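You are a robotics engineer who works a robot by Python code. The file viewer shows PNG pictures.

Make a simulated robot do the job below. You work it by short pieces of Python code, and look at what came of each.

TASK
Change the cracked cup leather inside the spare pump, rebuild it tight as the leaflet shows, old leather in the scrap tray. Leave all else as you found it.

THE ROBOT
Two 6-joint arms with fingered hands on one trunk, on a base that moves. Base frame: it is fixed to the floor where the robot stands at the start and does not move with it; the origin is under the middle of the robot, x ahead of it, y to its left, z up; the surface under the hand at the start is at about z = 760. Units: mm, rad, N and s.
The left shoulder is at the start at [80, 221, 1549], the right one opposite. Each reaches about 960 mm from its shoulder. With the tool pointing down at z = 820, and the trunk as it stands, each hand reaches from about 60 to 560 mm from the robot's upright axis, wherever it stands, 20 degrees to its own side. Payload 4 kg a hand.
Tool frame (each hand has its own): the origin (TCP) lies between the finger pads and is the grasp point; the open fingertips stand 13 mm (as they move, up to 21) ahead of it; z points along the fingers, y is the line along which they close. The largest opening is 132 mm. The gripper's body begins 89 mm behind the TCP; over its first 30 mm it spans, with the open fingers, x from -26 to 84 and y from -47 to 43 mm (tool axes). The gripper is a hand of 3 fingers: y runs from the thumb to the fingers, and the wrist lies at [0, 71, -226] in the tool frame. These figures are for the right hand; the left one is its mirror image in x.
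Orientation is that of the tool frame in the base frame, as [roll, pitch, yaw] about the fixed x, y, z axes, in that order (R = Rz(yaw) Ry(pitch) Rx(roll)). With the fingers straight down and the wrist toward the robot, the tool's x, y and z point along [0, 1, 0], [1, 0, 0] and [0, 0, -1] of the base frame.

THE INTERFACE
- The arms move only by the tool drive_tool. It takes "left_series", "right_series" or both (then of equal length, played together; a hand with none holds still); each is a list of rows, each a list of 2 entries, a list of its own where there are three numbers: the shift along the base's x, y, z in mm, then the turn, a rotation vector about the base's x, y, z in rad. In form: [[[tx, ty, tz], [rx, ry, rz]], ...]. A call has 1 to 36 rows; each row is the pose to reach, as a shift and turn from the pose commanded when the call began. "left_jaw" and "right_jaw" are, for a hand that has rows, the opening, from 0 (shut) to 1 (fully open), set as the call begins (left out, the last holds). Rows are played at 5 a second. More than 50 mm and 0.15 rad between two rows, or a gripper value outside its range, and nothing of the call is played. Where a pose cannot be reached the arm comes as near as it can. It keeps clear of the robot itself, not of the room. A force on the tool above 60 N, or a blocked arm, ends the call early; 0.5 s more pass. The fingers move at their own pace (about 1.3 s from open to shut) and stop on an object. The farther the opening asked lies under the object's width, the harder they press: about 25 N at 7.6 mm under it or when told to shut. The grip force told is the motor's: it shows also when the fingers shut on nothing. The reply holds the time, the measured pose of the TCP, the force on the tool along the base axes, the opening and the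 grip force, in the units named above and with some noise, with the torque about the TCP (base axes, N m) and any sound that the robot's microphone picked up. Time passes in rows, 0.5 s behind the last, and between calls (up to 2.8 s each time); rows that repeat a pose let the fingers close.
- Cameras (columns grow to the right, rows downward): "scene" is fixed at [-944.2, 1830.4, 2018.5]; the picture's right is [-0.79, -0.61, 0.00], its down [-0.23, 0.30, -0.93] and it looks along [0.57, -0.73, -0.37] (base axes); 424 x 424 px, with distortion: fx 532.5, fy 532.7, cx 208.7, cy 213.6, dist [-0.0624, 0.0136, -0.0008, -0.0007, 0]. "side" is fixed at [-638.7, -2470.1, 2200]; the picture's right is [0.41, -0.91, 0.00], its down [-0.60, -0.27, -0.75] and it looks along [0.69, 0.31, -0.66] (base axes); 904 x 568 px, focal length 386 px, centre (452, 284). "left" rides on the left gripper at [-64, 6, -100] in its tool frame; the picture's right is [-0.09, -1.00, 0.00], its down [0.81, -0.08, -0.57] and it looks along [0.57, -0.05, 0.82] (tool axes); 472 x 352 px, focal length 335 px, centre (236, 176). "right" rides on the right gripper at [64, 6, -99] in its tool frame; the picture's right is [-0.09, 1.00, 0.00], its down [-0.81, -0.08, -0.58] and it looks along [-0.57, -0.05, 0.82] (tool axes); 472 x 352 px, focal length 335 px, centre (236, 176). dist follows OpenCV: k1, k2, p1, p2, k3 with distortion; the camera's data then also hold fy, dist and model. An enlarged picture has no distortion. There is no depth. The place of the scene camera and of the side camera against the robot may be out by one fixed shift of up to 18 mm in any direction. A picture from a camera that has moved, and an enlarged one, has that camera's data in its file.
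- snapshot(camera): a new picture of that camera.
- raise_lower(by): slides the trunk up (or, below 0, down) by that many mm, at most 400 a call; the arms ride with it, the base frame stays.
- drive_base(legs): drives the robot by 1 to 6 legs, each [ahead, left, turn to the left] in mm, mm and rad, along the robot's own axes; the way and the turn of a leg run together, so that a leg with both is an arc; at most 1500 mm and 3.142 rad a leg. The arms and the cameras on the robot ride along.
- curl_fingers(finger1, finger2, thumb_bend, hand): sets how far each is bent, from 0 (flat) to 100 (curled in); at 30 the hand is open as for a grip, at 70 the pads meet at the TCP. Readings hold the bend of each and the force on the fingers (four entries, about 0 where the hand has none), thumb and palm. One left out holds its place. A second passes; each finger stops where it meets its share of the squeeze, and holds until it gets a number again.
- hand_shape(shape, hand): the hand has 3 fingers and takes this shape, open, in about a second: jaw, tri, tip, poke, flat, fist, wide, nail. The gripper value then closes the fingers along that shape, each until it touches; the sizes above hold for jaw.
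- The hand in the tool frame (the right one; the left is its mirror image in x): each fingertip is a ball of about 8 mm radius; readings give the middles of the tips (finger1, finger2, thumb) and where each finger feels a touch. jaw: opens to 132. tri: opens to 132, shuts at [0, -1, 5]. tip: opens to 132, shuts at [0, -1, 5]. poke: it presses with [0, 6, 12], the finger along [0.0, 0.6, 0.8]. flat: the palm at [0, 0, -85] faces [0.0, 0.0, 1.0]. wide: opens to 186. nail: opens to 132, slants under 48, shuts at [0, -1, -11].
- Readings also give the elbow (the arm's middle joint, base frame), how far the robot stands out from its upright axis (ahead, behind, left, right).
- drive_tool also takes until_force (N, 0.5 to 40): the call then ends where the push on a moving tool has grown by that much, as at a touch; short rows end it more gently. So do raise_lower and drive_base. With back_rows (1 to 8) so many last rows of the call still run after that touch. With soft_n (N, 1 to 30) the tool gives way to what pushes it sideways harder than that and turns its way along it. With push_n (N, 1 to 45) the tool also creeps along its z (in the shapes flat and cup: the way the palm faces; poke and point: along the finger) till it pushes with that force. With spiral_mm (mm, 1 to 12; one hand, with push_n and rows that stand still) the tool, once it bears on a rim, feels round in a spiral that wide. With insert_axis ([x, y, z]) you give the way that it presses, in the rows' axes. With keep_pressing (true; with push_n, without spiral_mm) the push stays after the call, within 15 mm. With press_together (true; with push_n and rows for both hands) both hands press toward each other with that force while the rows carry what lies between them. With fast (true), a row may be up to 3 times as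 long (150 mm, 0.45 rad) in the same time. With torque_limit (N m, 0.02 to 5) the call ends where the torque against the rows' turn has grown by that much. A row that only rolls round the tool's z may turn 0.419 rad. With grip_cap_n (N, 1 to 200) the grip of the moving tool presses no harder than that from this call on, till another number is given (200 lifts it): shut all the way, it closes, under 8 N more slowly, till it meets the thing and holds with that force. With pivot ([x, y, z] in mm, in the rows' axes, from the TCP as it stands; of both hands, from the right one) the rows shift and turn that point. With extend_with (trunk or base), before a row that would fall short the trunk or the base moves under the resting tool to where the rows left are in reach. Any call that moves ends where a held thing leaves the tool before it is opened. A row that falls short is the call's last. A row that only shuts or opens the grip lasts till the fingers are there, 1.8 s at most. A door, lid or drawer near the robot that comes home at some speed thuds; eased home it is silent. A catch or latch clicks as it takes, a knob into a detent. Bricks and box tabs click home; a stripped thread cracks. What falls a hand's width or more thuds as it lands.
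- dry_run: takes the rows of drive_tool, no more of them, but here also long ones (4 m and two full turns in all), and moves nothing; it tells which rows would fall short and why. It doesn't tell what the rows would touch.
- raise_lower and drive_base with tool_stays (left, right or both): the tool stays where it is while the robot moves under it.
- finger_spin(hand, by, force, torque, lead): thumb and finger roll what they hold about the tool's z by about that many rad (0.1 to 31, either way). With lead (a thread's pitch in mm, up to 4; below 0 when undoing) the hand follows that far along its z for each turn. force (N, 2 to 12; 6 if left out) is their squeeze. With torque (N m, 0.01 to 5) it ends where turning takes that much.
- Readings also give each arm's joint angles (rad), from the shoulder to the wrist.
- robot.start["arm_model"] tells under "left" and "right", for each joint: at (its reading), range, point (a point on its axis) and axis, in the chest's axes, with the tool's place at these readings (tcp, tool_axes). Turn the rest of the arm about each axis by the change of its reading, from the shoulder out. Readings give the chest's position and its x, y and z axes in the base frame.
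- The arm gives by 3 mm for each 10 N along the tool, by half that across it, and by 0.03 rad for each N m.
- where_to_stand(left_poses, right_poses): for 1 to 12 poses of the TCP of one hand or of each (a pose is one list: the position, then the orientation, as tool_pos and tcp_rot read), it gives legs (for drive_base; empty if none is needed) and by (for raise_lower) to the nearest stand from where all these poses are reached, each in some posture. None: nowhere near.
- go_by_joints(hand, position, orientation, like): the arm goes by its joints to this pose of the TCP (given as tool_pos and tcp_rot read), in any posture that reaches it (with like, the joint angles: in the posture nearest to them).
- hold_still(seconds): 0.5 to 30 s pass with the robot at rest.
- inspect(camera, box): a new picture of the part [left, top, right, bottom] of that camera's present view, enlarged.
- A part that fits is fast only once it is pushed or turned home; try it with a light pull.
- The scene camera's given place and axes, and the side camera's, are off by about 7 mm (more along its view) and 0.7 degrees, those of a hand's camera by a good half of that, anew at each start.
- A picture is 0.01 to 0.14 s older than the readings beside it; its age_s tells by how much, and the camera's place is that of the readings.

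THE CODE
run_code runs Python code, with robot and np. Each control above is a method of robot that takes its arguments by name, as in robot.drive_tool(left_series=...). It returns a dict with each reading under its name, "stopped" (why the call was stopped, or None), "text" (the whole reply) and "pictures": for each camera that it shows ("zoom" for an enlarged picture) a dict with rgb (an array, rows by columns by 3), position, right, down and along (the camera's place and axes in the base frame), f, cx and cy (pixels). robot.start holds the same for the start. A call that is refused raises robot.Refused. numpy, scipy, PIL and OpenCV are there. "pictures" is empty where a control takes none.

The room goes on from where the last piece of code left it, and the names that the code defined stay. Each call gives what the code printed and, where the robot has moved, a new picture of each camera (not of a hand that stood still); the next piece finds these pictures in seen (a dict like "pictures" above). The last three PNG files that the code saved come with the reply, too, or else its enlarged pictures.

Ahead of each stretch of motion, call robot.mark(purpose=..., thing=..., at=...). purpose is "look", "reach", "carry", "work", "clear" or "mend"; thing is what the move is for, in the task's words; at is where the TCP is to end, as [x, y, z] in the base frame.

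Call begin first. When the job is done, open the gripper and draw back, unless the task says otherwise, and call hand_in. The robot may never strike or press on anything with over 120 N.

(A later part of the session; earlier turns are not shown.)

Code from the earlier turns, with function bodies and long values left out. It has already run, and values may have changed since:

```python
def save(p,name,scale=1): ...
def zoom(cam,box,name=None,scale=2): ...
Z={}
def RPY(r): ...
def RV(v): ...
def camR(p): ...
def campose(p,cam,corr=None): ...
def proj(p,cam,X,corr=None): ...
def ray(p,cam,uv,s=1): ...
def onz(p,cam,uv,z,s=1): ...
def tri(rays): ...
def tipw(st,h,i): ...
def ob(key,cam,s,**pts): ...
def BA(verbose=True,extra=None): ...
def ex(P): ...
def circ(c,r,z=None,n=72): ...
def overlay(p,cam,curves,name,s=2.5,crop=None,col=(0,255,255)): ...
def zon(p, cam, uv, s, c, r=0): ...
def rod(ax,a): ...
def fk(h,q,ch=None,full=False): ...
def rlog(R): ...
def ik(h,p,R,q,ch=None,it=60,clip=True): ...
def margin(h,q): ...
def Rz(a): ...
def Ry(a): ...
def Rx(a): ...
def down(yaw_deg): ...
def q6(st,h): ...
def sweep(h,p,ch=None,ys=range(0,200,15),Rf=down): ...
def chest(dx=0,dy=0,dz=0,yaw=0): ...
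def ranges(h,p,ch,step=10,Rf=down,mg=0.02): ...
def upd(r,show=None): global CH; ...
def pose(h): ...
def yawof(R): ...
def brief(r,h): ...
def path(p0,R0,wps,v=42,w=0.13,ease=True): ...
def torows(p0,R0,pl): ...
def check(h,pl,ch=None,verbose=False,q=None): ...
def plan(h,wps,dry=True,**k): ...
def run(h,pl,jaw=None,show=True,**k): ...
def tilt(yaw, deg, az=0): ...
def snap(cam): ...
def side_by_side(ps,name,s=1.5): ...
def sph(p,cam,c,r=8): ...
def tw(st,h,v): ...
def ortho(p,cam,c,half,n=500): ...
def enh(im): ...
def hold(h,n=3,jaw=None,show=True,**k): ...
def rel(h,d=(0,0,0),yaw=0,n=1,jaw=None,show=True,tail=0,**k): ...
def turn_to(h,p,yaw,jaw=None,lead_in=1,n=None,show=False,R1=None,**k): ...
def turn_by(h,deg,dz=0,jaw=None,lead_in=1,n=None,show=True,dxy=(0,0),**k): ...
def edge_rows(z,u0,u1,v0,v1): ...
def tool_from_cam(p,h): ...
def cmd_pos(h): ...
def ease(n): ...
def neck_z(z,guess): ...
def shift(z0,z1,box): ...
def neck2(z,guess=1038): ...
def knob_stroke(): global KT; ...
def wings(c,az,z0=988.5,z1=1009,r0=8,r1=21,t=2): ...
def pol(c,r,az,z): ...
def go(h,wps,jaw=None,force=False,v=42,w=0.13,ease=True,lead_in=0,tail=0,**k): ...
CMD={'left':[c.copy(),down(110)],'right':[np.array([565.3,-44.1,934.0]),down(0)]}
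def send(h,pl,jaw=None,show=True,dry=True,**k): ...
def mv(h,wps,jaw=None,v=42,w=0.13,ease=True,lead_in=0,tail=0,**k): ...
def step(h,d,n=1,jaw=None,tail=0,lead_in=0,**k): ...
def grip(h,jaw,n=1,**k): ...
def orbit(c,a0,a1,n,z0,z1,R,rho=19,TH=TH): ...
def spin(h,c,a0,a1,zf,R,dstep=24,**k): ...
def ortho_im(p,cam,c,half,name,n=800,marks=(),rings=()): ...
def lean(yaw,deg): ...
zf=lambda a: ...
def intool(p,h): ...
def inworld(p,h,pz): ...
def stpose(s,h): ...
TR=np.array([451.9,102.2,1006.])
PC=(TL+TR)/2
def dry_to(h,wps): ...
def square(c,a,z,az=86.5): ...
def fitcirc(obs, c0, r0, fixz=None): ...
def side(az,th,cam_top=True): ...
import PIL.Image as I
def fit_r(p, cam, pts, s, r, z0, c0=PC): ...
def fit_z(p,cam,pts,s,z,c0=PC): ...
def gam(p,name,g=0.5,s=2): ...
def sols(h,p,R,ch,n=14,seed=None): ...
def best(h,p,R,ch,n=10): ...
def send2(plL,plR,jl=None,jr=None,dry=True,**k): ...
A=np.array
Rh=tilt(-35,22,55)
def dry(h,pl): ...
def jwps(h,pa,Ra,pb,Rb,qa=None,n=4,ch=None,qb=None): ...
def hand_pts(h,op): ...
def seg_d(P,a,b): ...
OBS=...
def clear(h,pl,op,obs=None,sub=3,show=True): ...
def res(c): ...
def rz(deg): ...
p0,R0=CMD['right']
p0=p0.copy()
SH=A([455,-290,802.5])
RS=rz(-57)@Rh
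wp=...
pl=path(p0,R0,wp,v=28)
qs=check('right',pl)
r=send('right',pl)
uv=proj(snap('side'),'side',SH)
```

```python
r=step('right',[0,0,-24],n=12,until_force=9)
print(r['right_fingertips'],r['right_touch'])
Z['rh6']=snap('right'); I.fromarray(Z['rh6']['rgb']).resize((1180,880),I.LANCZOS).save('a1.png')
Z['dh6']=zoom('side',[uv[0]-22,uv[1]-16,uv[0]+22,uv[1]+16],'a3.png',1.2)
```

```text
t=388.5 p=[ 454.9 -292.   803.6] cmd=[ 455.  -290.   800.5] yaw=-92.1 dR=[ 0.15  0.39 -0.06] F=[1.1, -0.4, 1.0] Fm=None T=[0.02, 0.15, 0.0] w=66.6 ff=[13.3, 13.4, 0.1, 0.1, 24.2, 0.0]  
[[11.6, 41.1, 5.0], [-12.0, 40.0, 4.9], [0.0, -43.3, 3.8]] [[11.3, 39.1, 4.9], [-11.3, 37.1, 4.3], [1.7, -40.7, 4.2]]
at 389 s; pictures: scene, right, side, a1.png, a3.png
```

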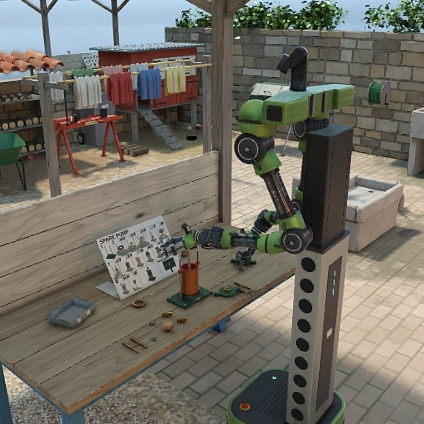

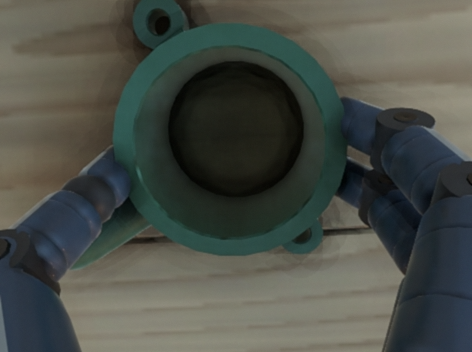

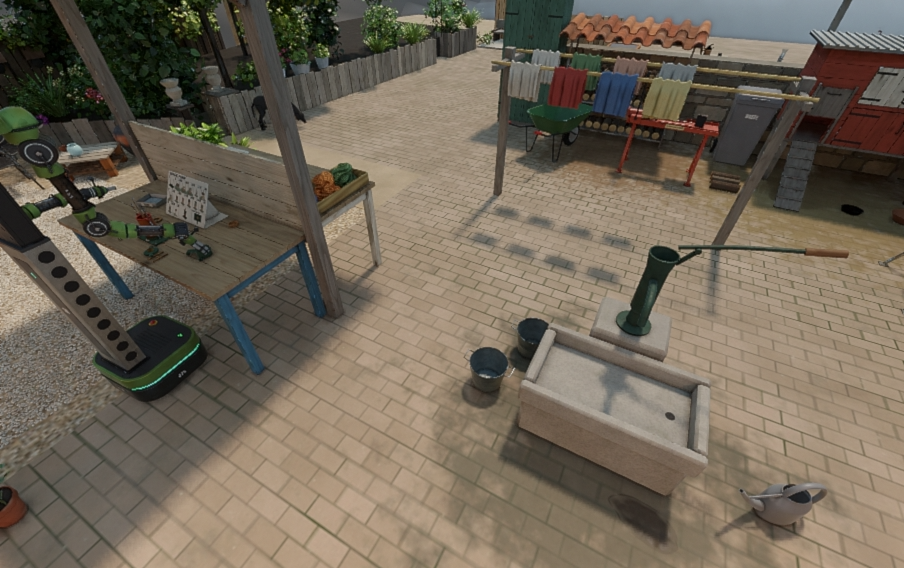

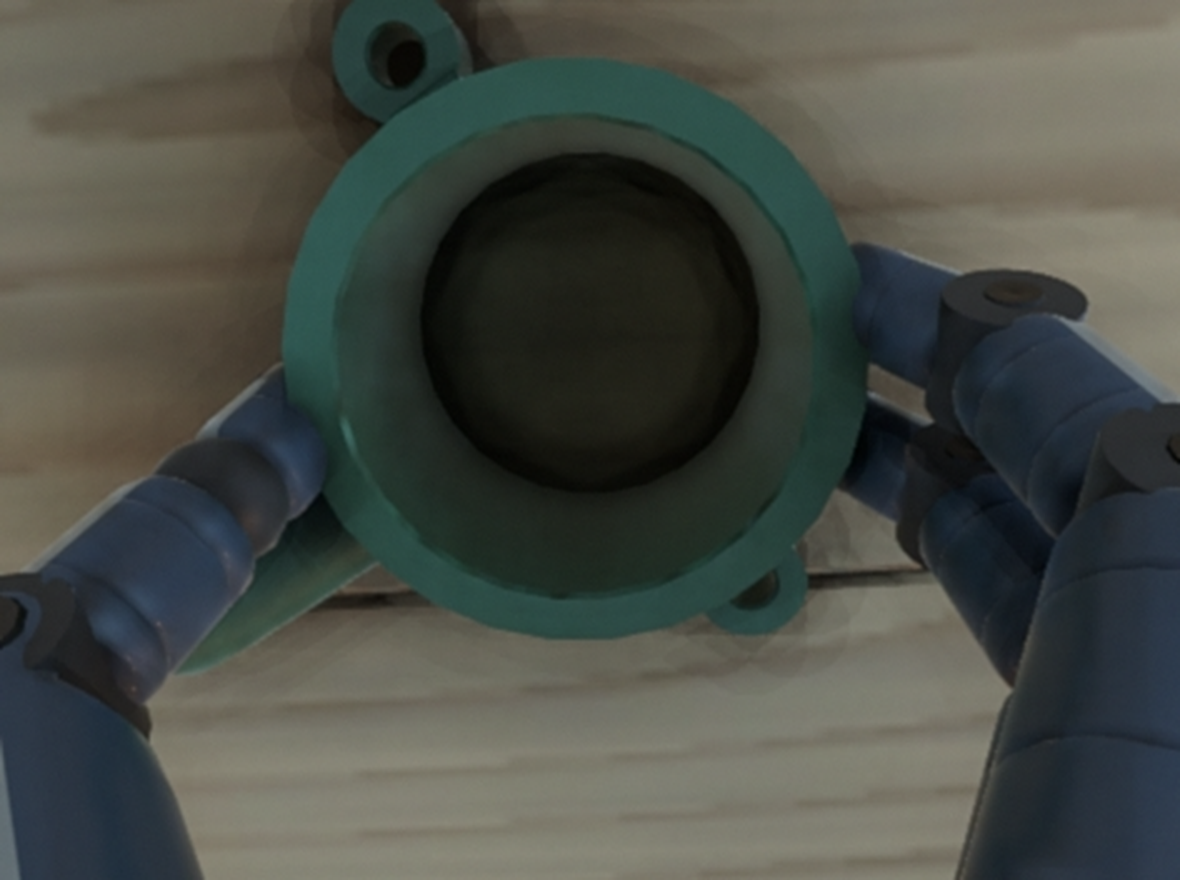

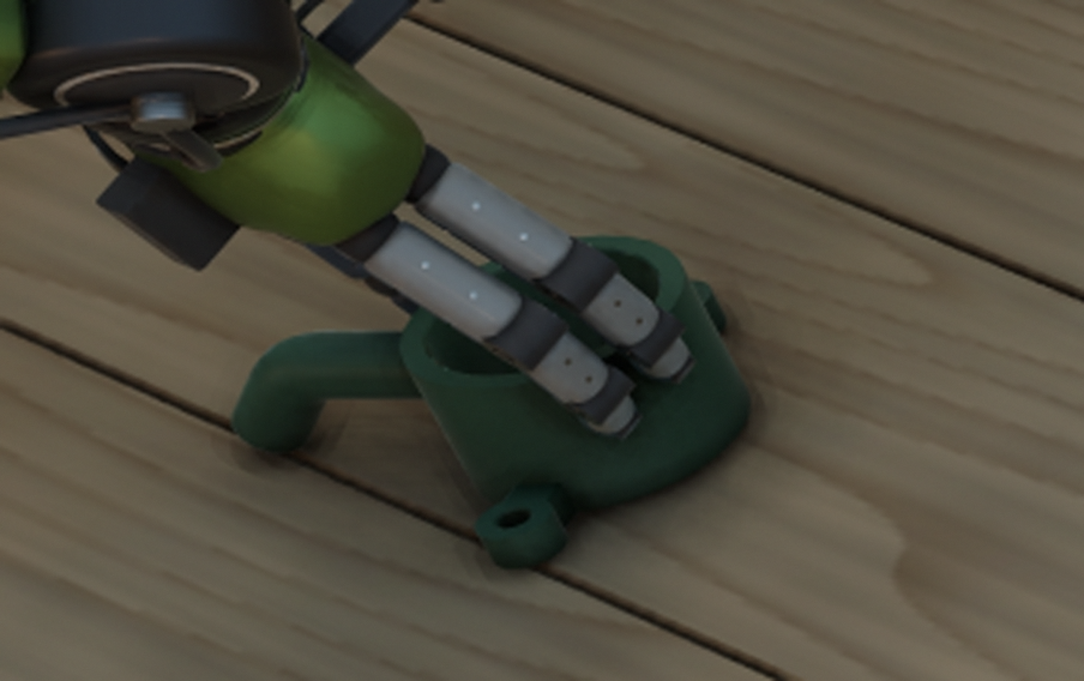

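```python
NL=A([781,-174,767])
uv=proj(snap('scene'),'scene',NL); print(uv)
Z['nl_s']=zoom('scene',[uv[0]-9,uv[1]-9,uv[0]+9,uv[1]+9],'a1.png',2.5)
uv=proj(snap('side'),'side',NL); print(uv)
Z['nl_d']=zoom('side',[uv[0]-8,uv[1]-5,uv[0]+8,uv[1]+5],'a2.png',1.2)
overlay(Z['sh4'],'scene',[circ(NL,32.5,759.3),circ(NL,32.5,774.3)],'a3.png',4,crop=(300,1000,900,1450))
```

```text
[182.98 253.1 ]
[233.39 224.03]
at 389 s; pictures: a1.png, a2.png, a3.png
```

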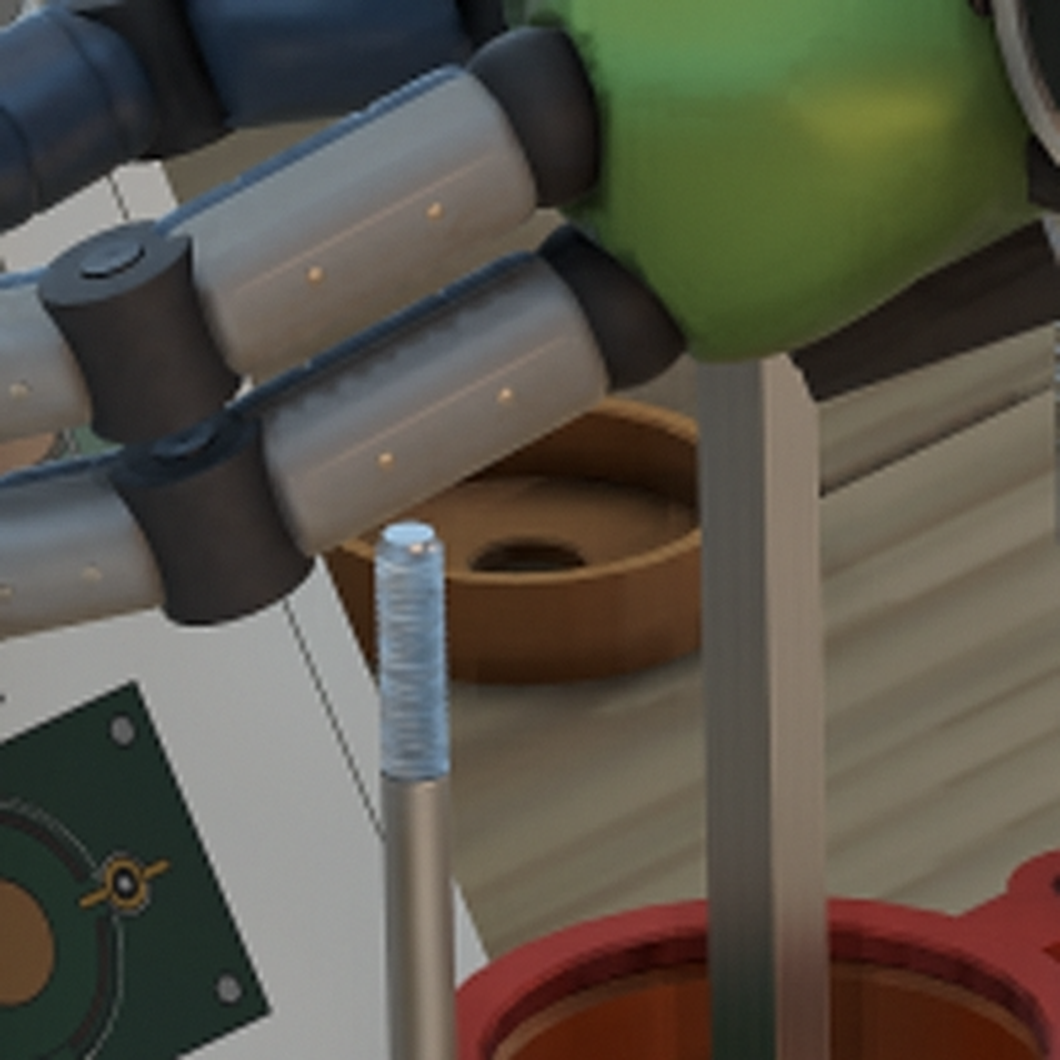

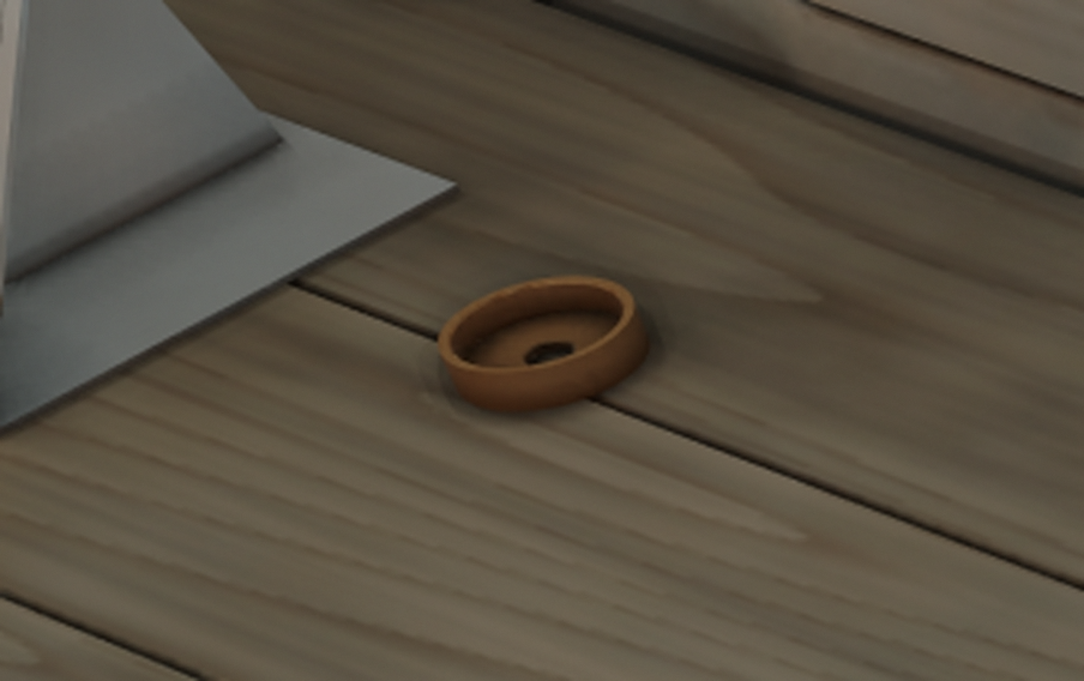

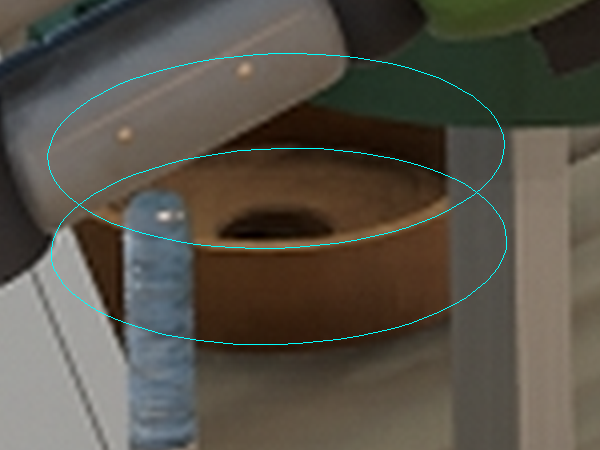

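```python
def pinch(h,az,phi,width,c):
    """pose for thumb + lower finger (finger2) on a horizontal diameter through c"""
    xf=-12 if h=='right' else 12; a=np.sqrt((width+12)**2-144)/2
    R=tilt(az-90 if h=='right' else az+90,phi,az); d=A([xf,2*a,1.0]); ax=A([np.cos(np.radians(az)),np.sin(np.radians(az)),0])
    from scipy.optimize import brentq
    t=brentq(lambda t:(rod(ax,t)@R@d)[2],-0.6,0.6); R=rod(ax,t)@R
    return A(c,float)-R@A([xf/2,0,4.5]),R
M=A([535,-55.]); FS=A([665,-300.]); TRAY=A([755,592.])
ch=chest(dz=-220)
qR=A([0.05,0.3,1.2,1.0,-1.2,0.8]); qL=A([-0.3,0.0,1.5,1.2,-1,0.5])
for nm,h,(p,R) in [
 ('R foll low','right',pinch('right',18,55,28,[*M,788])),('R foll hi','right',pinch('right',18,55,28,[*M,1025])),
 ('R FS','right',pinch('right',-5,55,28,[*FS,778])),('R new','right',pinch('right',4,55,65,[781,-174,771])),
 ('R lea hi','right',pinch('right',18,55,65,[*M,1015])),('R lea low','right',pinch('right',18,55,65,[*M,780])),
 ('L lea low','left',pinch('left',-18,55,65,[*M,780])),('L lea hi','left',pinch('left',-18,55,65,[*M,1015])),
 ('L over pump','left',pinch('left',5,55,65,[590,170,1050])),('L mid','left',pinch('left',22,55,65,[640,400,1000])),
 ('L tray hi','left',pinch('left',30,55,65,[*TRAY,850])),('L tray','left',pinch('left',30,55,65,[*TRAY,773])),
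 ('L rod M','left',(A([*M,940]),side(-25,78)))]:
    q,e=ik(h,p,R,qR if h=='right' else qL,ch,clip=False)
    print(nm,p,q,round(e,4),margin(h,q).min().round(2),'wrist',p+R@A([0,71,-226]))
q,e=ik('left',A([*M,940]),side(-25,78),qL,None,clip=False); print('L rod M trunk0',q,e)
q,e=ik('left',*pinch('left',-18,55,65,[*M,780]),qL,None,clip=False); print('L lea trunk0',q,e)
```

```text
R foll low [534.16 -53.2  795.23] [-0.26 -0.21  1.84  0.71 -0.97  0.83] 0.0 0.72 wrist [ 368.72 -143.13  938.97]
R foll hi [ 534.16  -53.2  1032.23] [-0.26 -0.    2.38  0.57 -1.58  1.28] 0.0 0.19 wrist [ 368.72 -143.13 1175.97]
R FS [ 664.93 -298.01  785.23] [ 0.23  0.08  1.51  0.77 -1.01  0.71] 0.0001 1.0 wrist [ 477.51 -316.15  928.97]
R new [ 780.69 -173.    778.43] [ 0.03  0.43  0.99  0.98 -0.88  0.59] 0.0 0.95 wrist [ 599.69 -238.57  916.48]
R lea hi [ 534.45  -54.11 1022.43] [-0.2  -0.03  2.35  0.7  -1.52  1.3 ] 0.0 0.22 wrist [ 374.7  -161.51 1160.48]
R lea low [534.45 -54.11 787.43] [-0.2  -0.21  1.8   0.88 -0.99  0.76] 0.0 0.77 wrist [ 374.7  -161.51  925.48]
L lea low [534.45 -55.89 787.43] [-0.52 -0.1   1.7   0.68 -0.77  1.05] 0.0002 0.86 wrist [374.7   51.51 925.48]
L lea hi [ 534.45  -55.89 1022.43] [-0.52  0.07  2.24  0.47 -1.38  1.48] 0.0 0.33 wrist [ 374.7    51.51 1160.48]
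L over pump [ 589.84  168.97 1057.43] [-0.05  0.09  2.34  0.51 -1.51  1.5 ] 0.0 0.23 wrist [ 400.82  205.41 1195.48]
L mid [ 640.15  398.97 1007.43] [ 0.4   0.19  2.03  0.64 -1.39  1.29] 0.0 0.54 wrist [ 448.73  378.55 1145.48]
L tray hi [755.3  591.   857.43] [ 0.58  0.62  0.91  0.89 -0.91  0.74] 0.0 0.87 wrist [568.58 544.14 995.48]
L tray [755.3  591.   780.43] [ 0.58  0.79  0.36  1.21 -0.72  0.28] 0.0 0.32 wrist [568.58 544.14 918.48]
L rod M [535. -55. 940.] [-0.39 -0.19  1.96  1.15 -0.83  0.57] 0.0 0.61 wrist [364.66 102.77 986.99]
L rod M trunk0 [-0.39 -0.04  1.15  1.83 -0.78 -0.37] 8.537453505996457e-06
L lea trunk0 [-0.52  0.25  0.51  1.92 -0.49 -0.38] 2.4616462246548526e-05
at 389 s; pictures: none, as the robot has not moved
```

```python
HEAD_SET=[CMD['right'][0].copy(),CMD['right'][1].copy()]
pR,RR=CMD['right']; pR=pR.copy(); pL,RL=CMD['left']; pL=pL.copy()
pw,Rw=pinch('right',8,50,28,[520,-240,890])
plR=[(pR+A([0,0,1.5]),RR)]*3+path(pR+A([0,0,1.5]),RR,[(pR+A([0,0,45]),RR),(pw,Rw)],v=30)
Rp=side(2,78); ROD=A([452.2,158.4,1000.])
plL=path(pL,RL,[(A([446,240,1092]),side(20,76)),(A([451,168,1088]),side(3,78)),(ROD+A([0,0,55]),Rp),(ROD,Rp)],v=30,w=0.12)
print(len(plL),len(plR),dry('left',plL),dry('right',plR)); clear('left',plL,34)
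robot.mark(purpose='reach',thing='piston rod',at=ROD.tolist())
r=send2(plL+[plL[-1]],plR,jr=100)
Z['lq1']=snap('left'); Z['rh7']=snap('right')
overlay(Z['lq1'],'left',[square(PC,10,1000,92),square(PC,10,1036,92),circ(PC,34,917),circ(PC,41,917)],'a1.png',2.5)
Z['sq1']=zoom('scene',[168,232,212,276],'a2.png',2); Z['dq1']=zoom('side',[122,190,158,218],'a3.png',1.2)
```

```text
12 12 ok ok
{'TL': (13.9, 11), 'TR': (3.7, 11), 'rod': (8.5, 8), 'spout': (36.7, 11), 'spout2': (37.0, 11)} zmin 978.2
left t=392.4 p=[ 453.   158.8 1000.9] cmd=[ 452.2  158.4 1000. ] dR=[ 0.09 -0.21  0.35] F=[0.3, 0.2, -0.4] w=33.2 ff=[0.0, 0.1, 0.0, 0.0, 0.0, 0.0]
right t=392.4 p=[ 517.6 -235.9  898.7] cmd=[ 520.15 -238.09  897.25] dR=[ 0.17  0.06 -0.07] F=[-0.4, 0.2, 0.5] w=100.5 ff=[0.0, 0.0, 0.0, 0.1, 0.0, 0.1]
at 392 s; pictures: scene, right, left, side, a1.png, a2.png, a3.png
```

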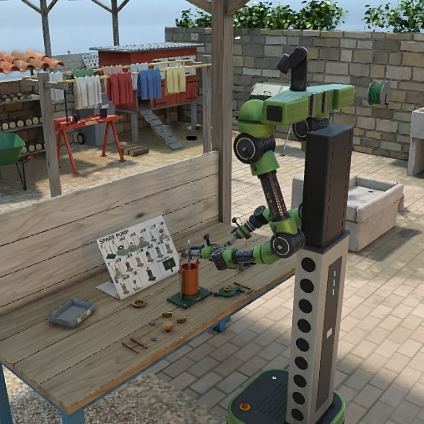

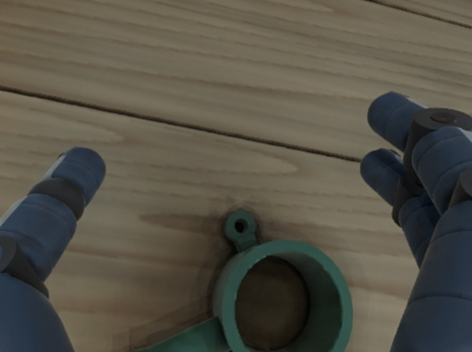

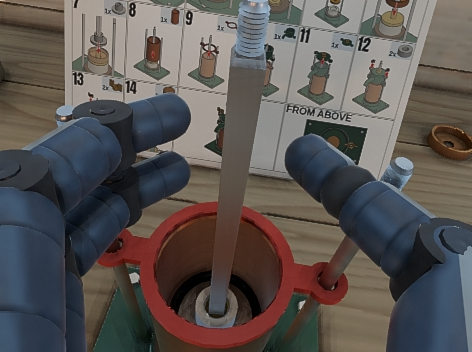

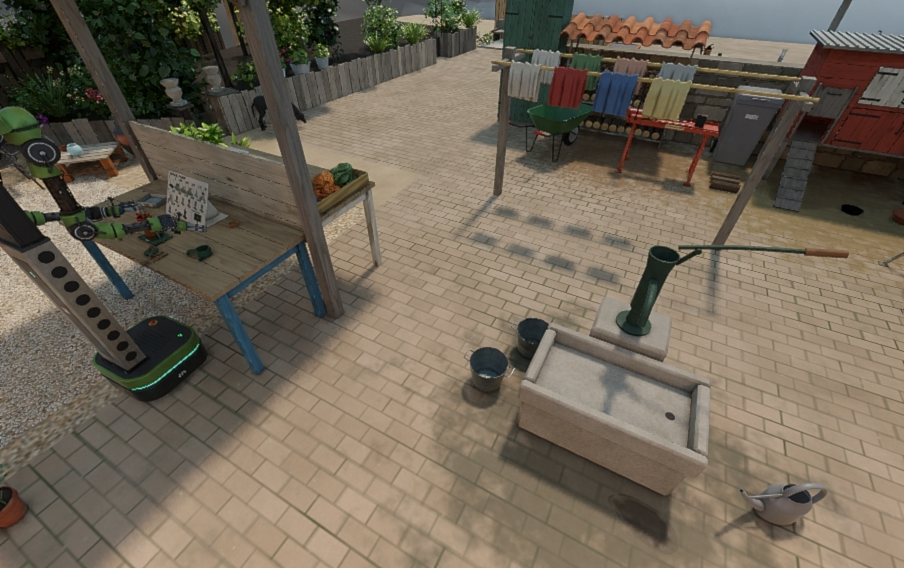

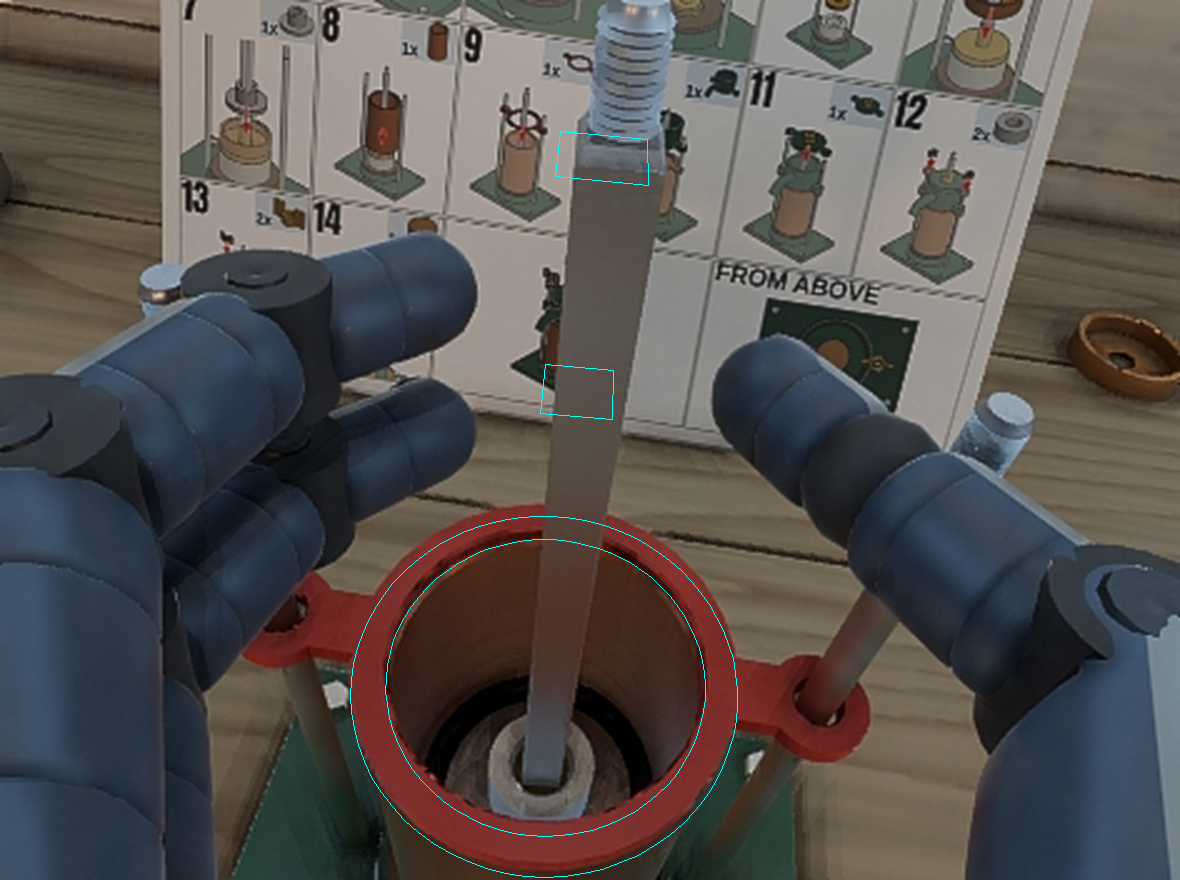

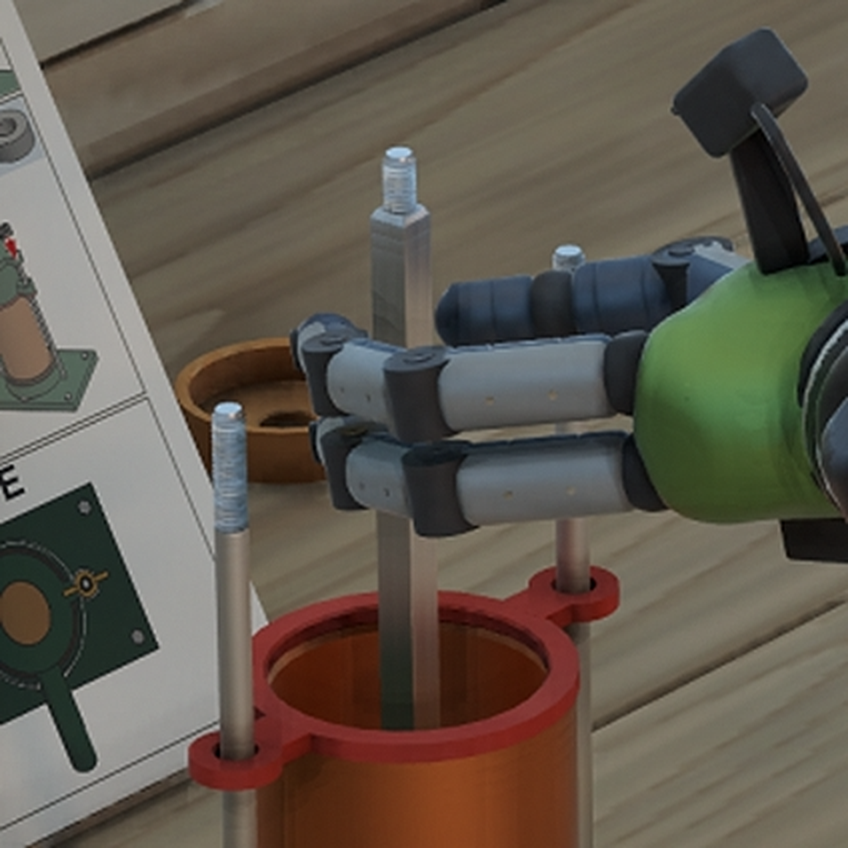

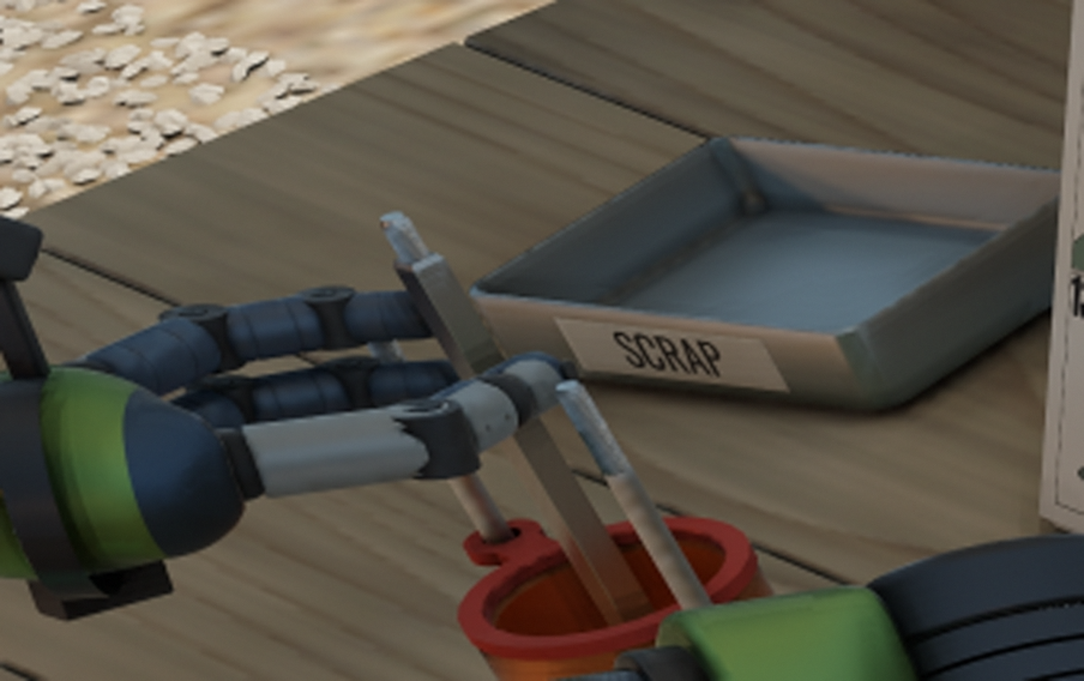

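```python
r=grip('left',0,n=2,grip_cap_n=20)
print(r['left_fingertips'],r['left_touch'])
Z['lq2']=snap('left')
ok=all(abs(t[2]-4.5)<3 for t in r['left_touch']) and r['left_grip_width']>4
if ok:
    robot.mark(purpose='carry',thing='piston',at=(ROD+A([0,0,125])).tolist())
    r=step('left',[0,0,55],n=6,tail=1)
    print(r['left_fingertips'],r['left_touch'])
    Z['lq3']=snap('left'); I.fromarray(Z['lq3']['rgb']).resize((1180,880),I.LANCZOS).save('a1.png')
```

```text
t=394.1 p=[ 453.5  158.9 1000.8] cmd=[ 452.2  158.4 1000. ] yaw=92.4 dR=[ 0.09 -0.21  0.35] F=[1.5, 0.0, 0.2] Fm=[0.07, 0.06, -0.05] T=[0.0, 0.01, 0.03] w=6.6 ff=[9.3, 9.2, 0.0, 0.1, 18.6, 0.0]  
[[-11.9, 11.4, 4.7], [11.7, 10.9, 4.6], [0.2, -11.4, 3.0]] [[-12.4, 5.6, 5.3], [11.6, 4.2, 5.5], [0.1, -5.2, 3.1]]
t=395.8 p=[ 452.3  157.3 1056.2] cmd=[ 452.2  158.4 1055. ] yaw=92.3 dR=[ 0.18 -0.09  0.34] F=[0.1, 0.3, -5.9] Fm=None T=[0.04, 0.02, -0.01] w=6.7 ff=[9.2, 10.0, 0.1, 0.0, 19.1, 0.0]  
[[-11.9, 11.4, 4.7], [11.7, 10.9, 4.6], [-0.1, -9.9, 3.7]] [[-10.6, 5.4, 4.3], [11.8, 5.7, 5.2], [0.6, -5.2, 3.9]]
at 396 s; pictures: scene, left, side, a1.png
```

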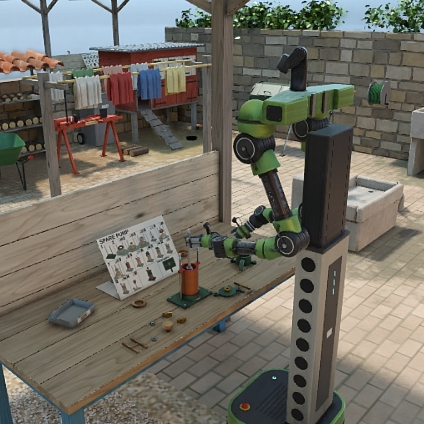

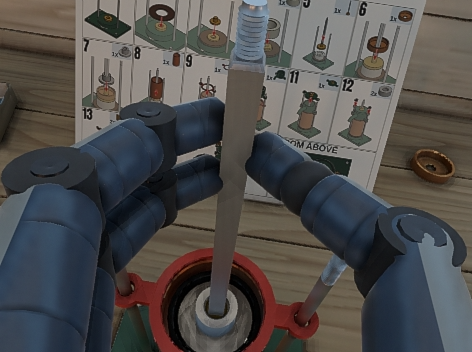

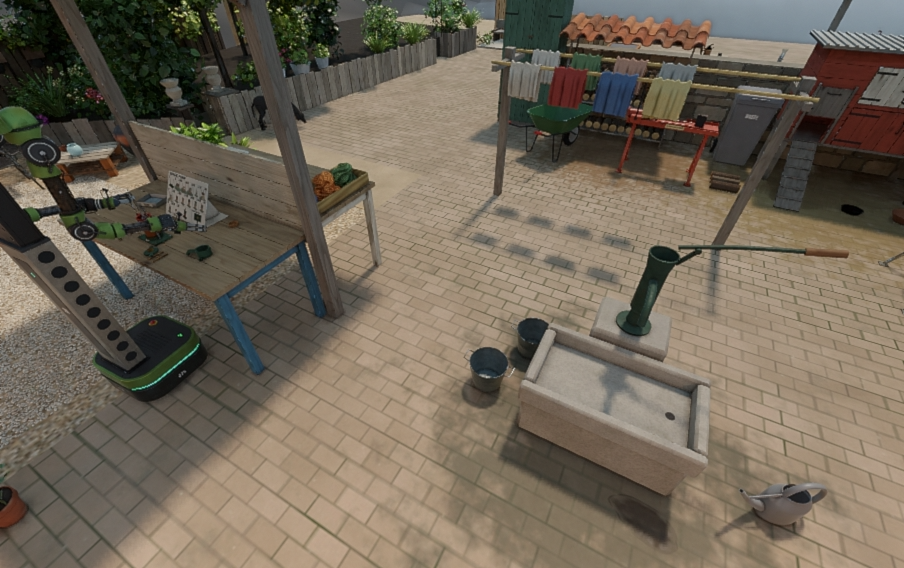

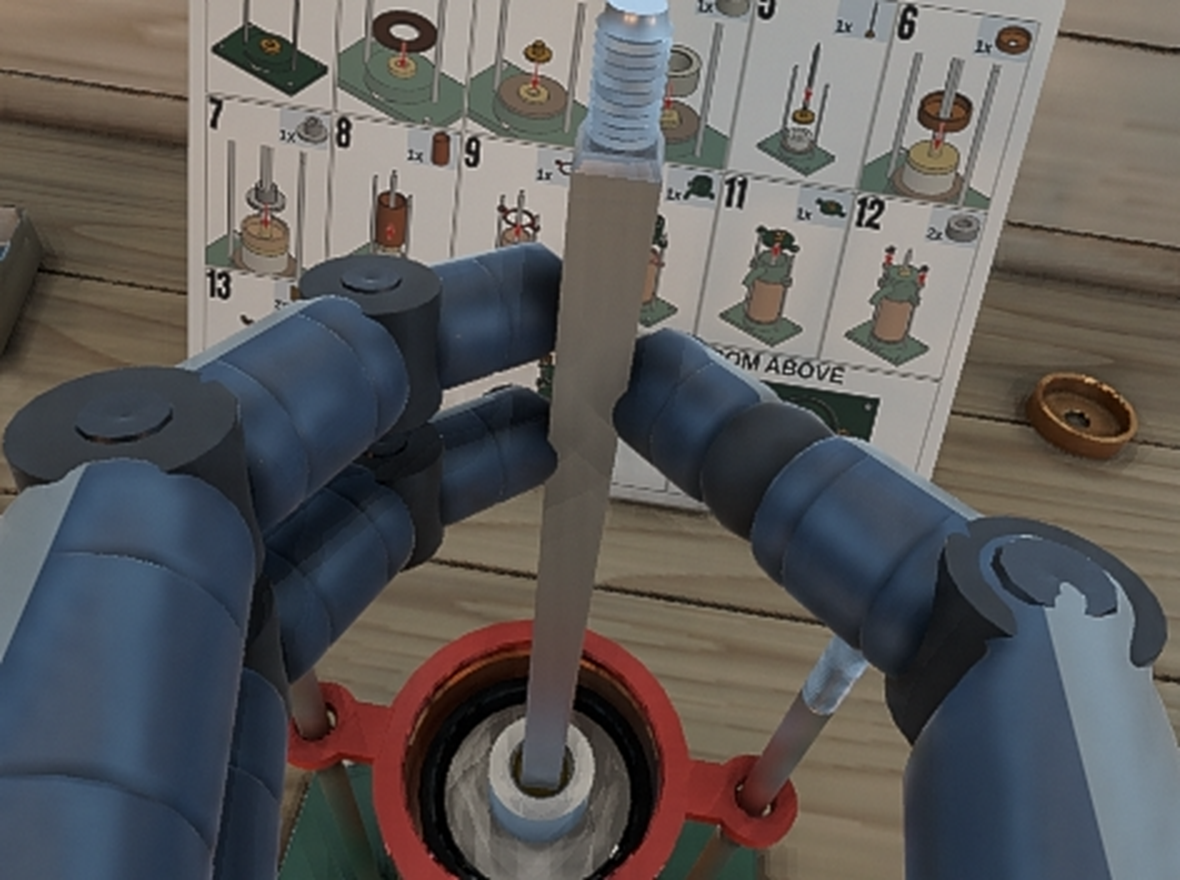

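```python
r=step('left',[0,0.3,50],n=12,until_force=3)
Z['lq4']=snap('left'); I.fromarray(Z['lq4']['rgb']).resize((1180,880),I.LANCZOS).save('a1.png')
Z['sq4']=zoom('scene',[176,248,206,278],'a2.png',2.2); Z['dq4']=zoom('side',[130,204,154,220],'a3.png',1.2)
```

```text
t=398.6 p=[ 452.5  159.2 1105.9] cmd=[ 452.2  158.7 1105. ] yaw=92.3 dR=[ 0.07 -0.09  0.3 ] F=[-0.5, 0.0, -5.7] Fm=None T=[0.03, 0.01, -0.01] w=6.7 ff=[9.4, 9.8, 0.0, 0.1, 19.2, 0.0]
at 399 s; pictures: scene, left, side, a1.png, a2.png, a3.png
```

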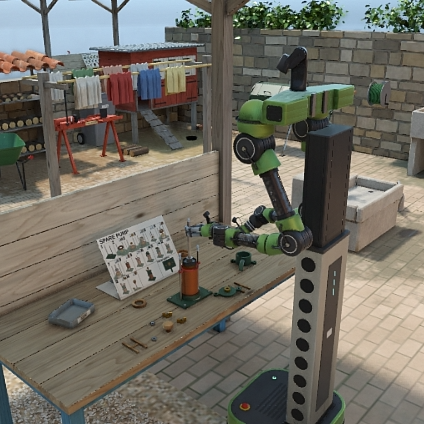

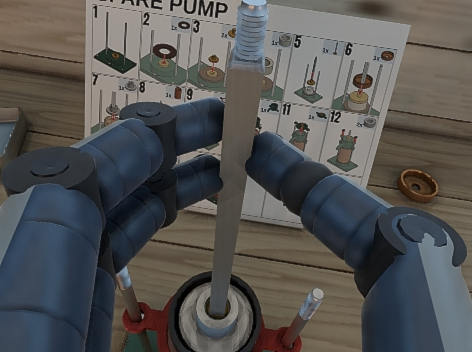

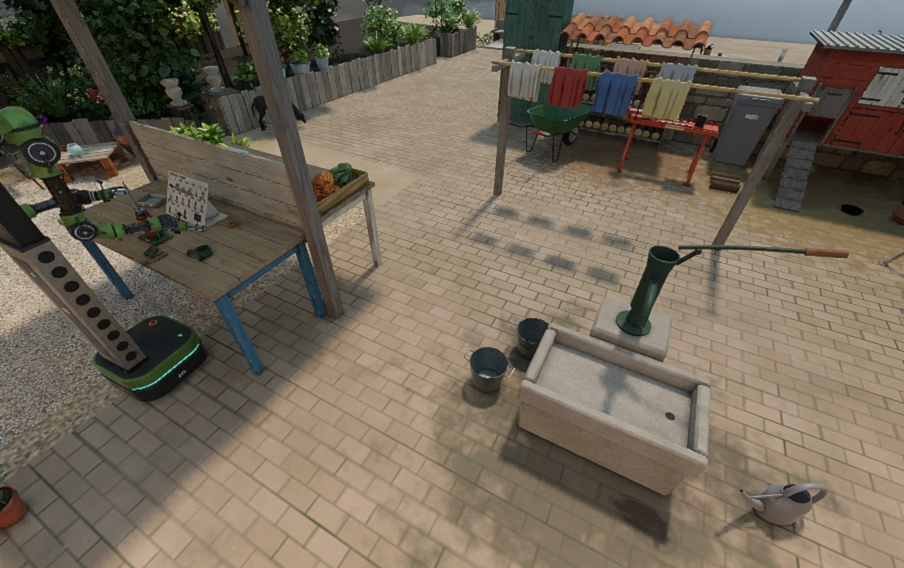

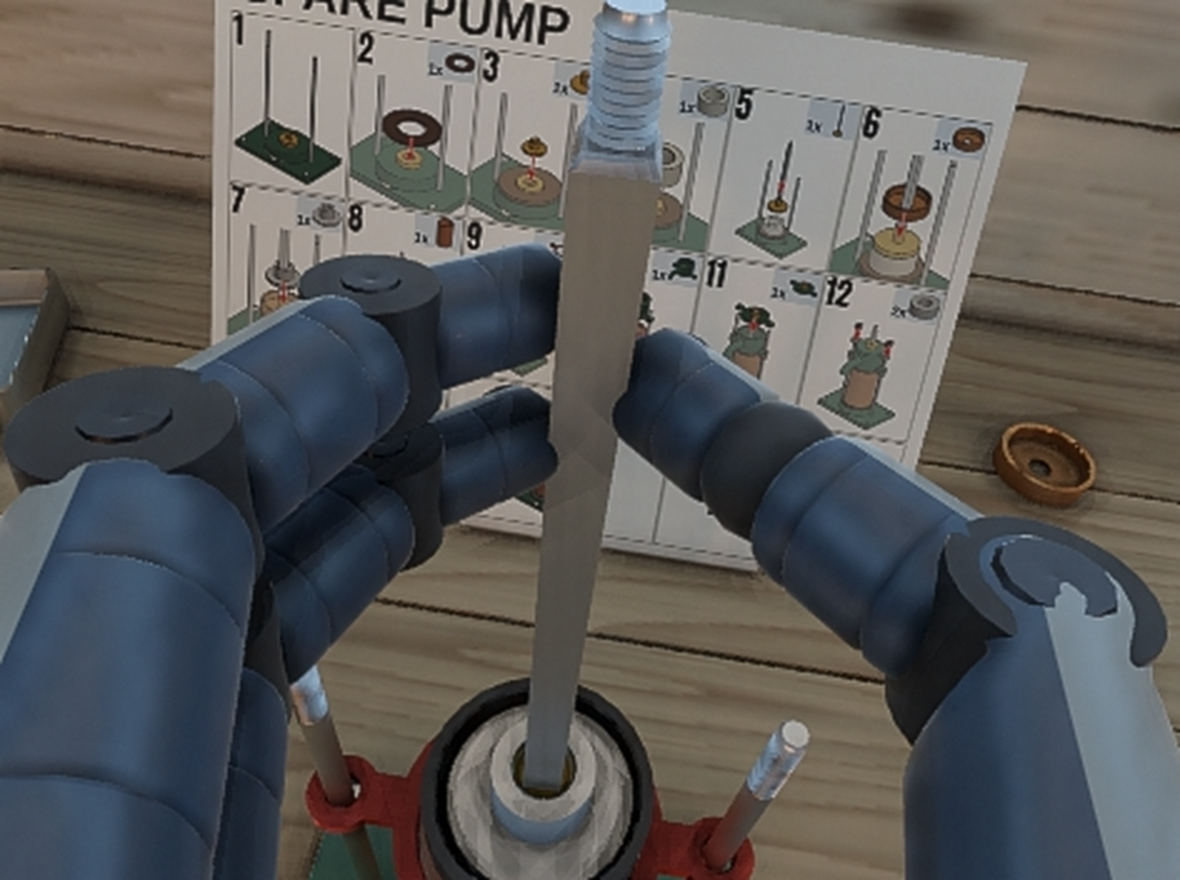

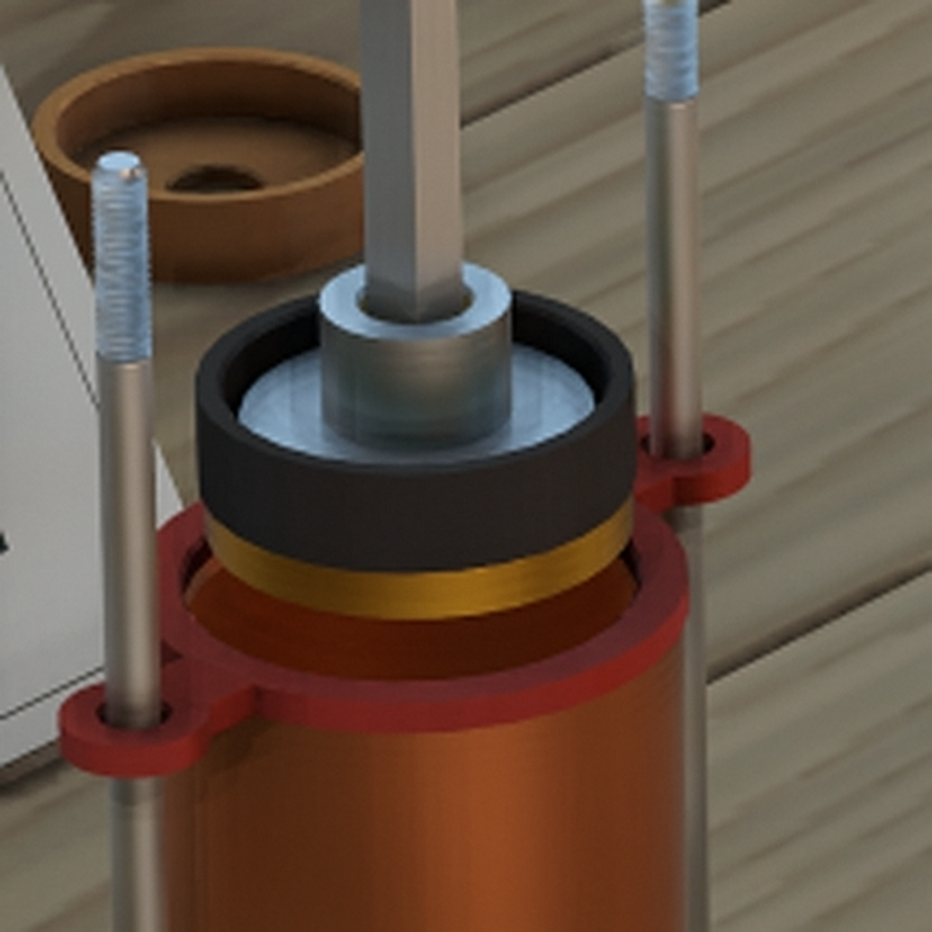

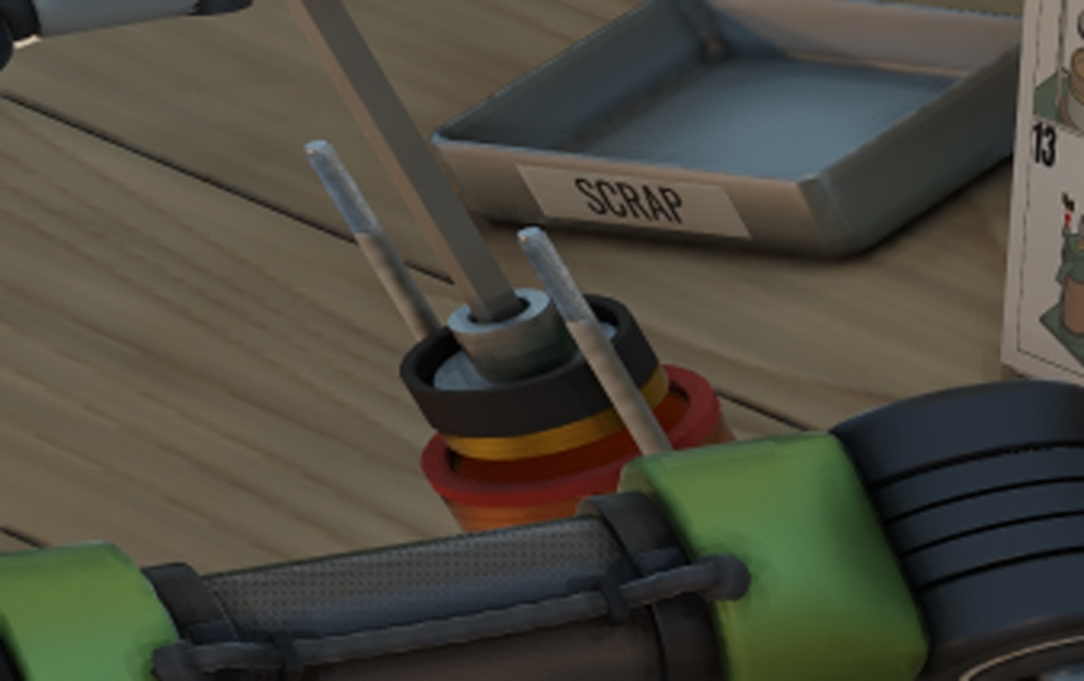

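```python
p=Z['sq4']; c=A([456.2,159.0])
for nm,uv,r_ in(('sleeve top',(416,338),14),('sleeve base',(416,446),14),('rim',(416,474),32.3),('lea bottom',(416,572),32.3),('disc bottom',(416,619),31.5),('gasket in',(412,680),34)):
    print(nm,zon(p,'scene',uv,2.2,c,r_))
k=2.2*p['f']/np.linalg.norm(A([456,159,945])-p['position']); print('px/mm',k,'sleeve',(513-319)/k,'leather',(637-196)/k,'disc',(633-203)/k,'flange',(596-237)/k,'bore',(474-358)/k,'gasket in',(641-182)/k, 'barrel in',(637-188)/k)
PIST_UP=[CMD['left'][0].copy(),CMD['left'][1].copy()]
p0=CMD['left'][0].copy(); Rm=side(-10,78)
off=lambda R: 4.5*A([R[0,2],R[1,2]])/np.hypot(R[0,2],R[1,2])
PM=A([*(M-off(Rm)),938.5])
wp=[(p0+A([6,0,16]),Rp),(p0+A([62,-6,20]),side(0,78)),(A([534,90,1100]),side(-4,78)),(A([533,-35,1010]),side(-9,78)),(PM+A([0,0,20]),Rm)]
pl=path(p0,Rp,wp,v=24); check('left',pl); print(dry('left',pl)); OBS2={k:OBS[k] for k in('TL','TR')}; OBS2['barrel']=([*PC[:2],770],[*PC[:2],900],44)
clear('left',pl+[(PM,Rm)],8,OBS2)
for p_,R_ in pl: print(p_, round(np.linalg.norm(p_[:2]+off(R_)-TR[:2])-36.5,1))
```

```text
sleeve top (np.float64(963.0016083709945), -1.146868328559247)
sleeve base (np.float64(945.559303613547), -0.7728828335549958)
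rim (np.float64(950.0973770548517), -0.6756055218923063)
lea bottom (np.float64(934.3040455941575), -0.3340975910682715)
disc bottom (np.float64(926.29771476361), -0.1697382631660158)
gasket in (np.float64(917.6997680922912), 0.6339435927631349)
px/mm 6.802396852045875 sleeve 28.5193593110718 leather 64.83008998032301 disc 63.21301290598388 flange 52.775515426158634 bore 17.05281278393984 gasket in 67.47621610196884 barrel in 66.00614603438783
rows 17 worst margin 0.436 end q [-0.59 -0.11  1.28  2.23 -0.37 -0.61]
ok
{'TL': (89.9, 0), 'TR': (57.5, 10), 'barrel': (102.4, 17)} zmin 916.7
[ 453.41  158.7  1110.83] 20.5
[ 464.41  158.52 1122.25] 22.5
[ 488.1   156.85 1124.19] 31.7
[ 511.65  153.51 1124.98] 45.7
[ 525.16  136.01 1119.66] 48.2
[ 531.12  114.6  1111.12] 48.1
[ 533.94   93.02 1101.49] 50.5
[ 533.98   71.76 1090.74] 55.4
[ 533.92   50.73 1079.55] 64.4
[ 533.82   30.12 1067.59] 76.3
[ 533.67   10.2  1054.52] 90.0
[ 533.47   -8.59 1039.89] 104.2
[ 533.22  -25.43 1023.07] 117.8
[ 532.83  -38.73 1003.37] 128.9
[531.82 -47.88 981.42] 136.3
[530.88 -52.86 964.29] 140.3
[530.57 -54.22 958.5 ] 141.3
at 399 s; pictures: scene, side
```

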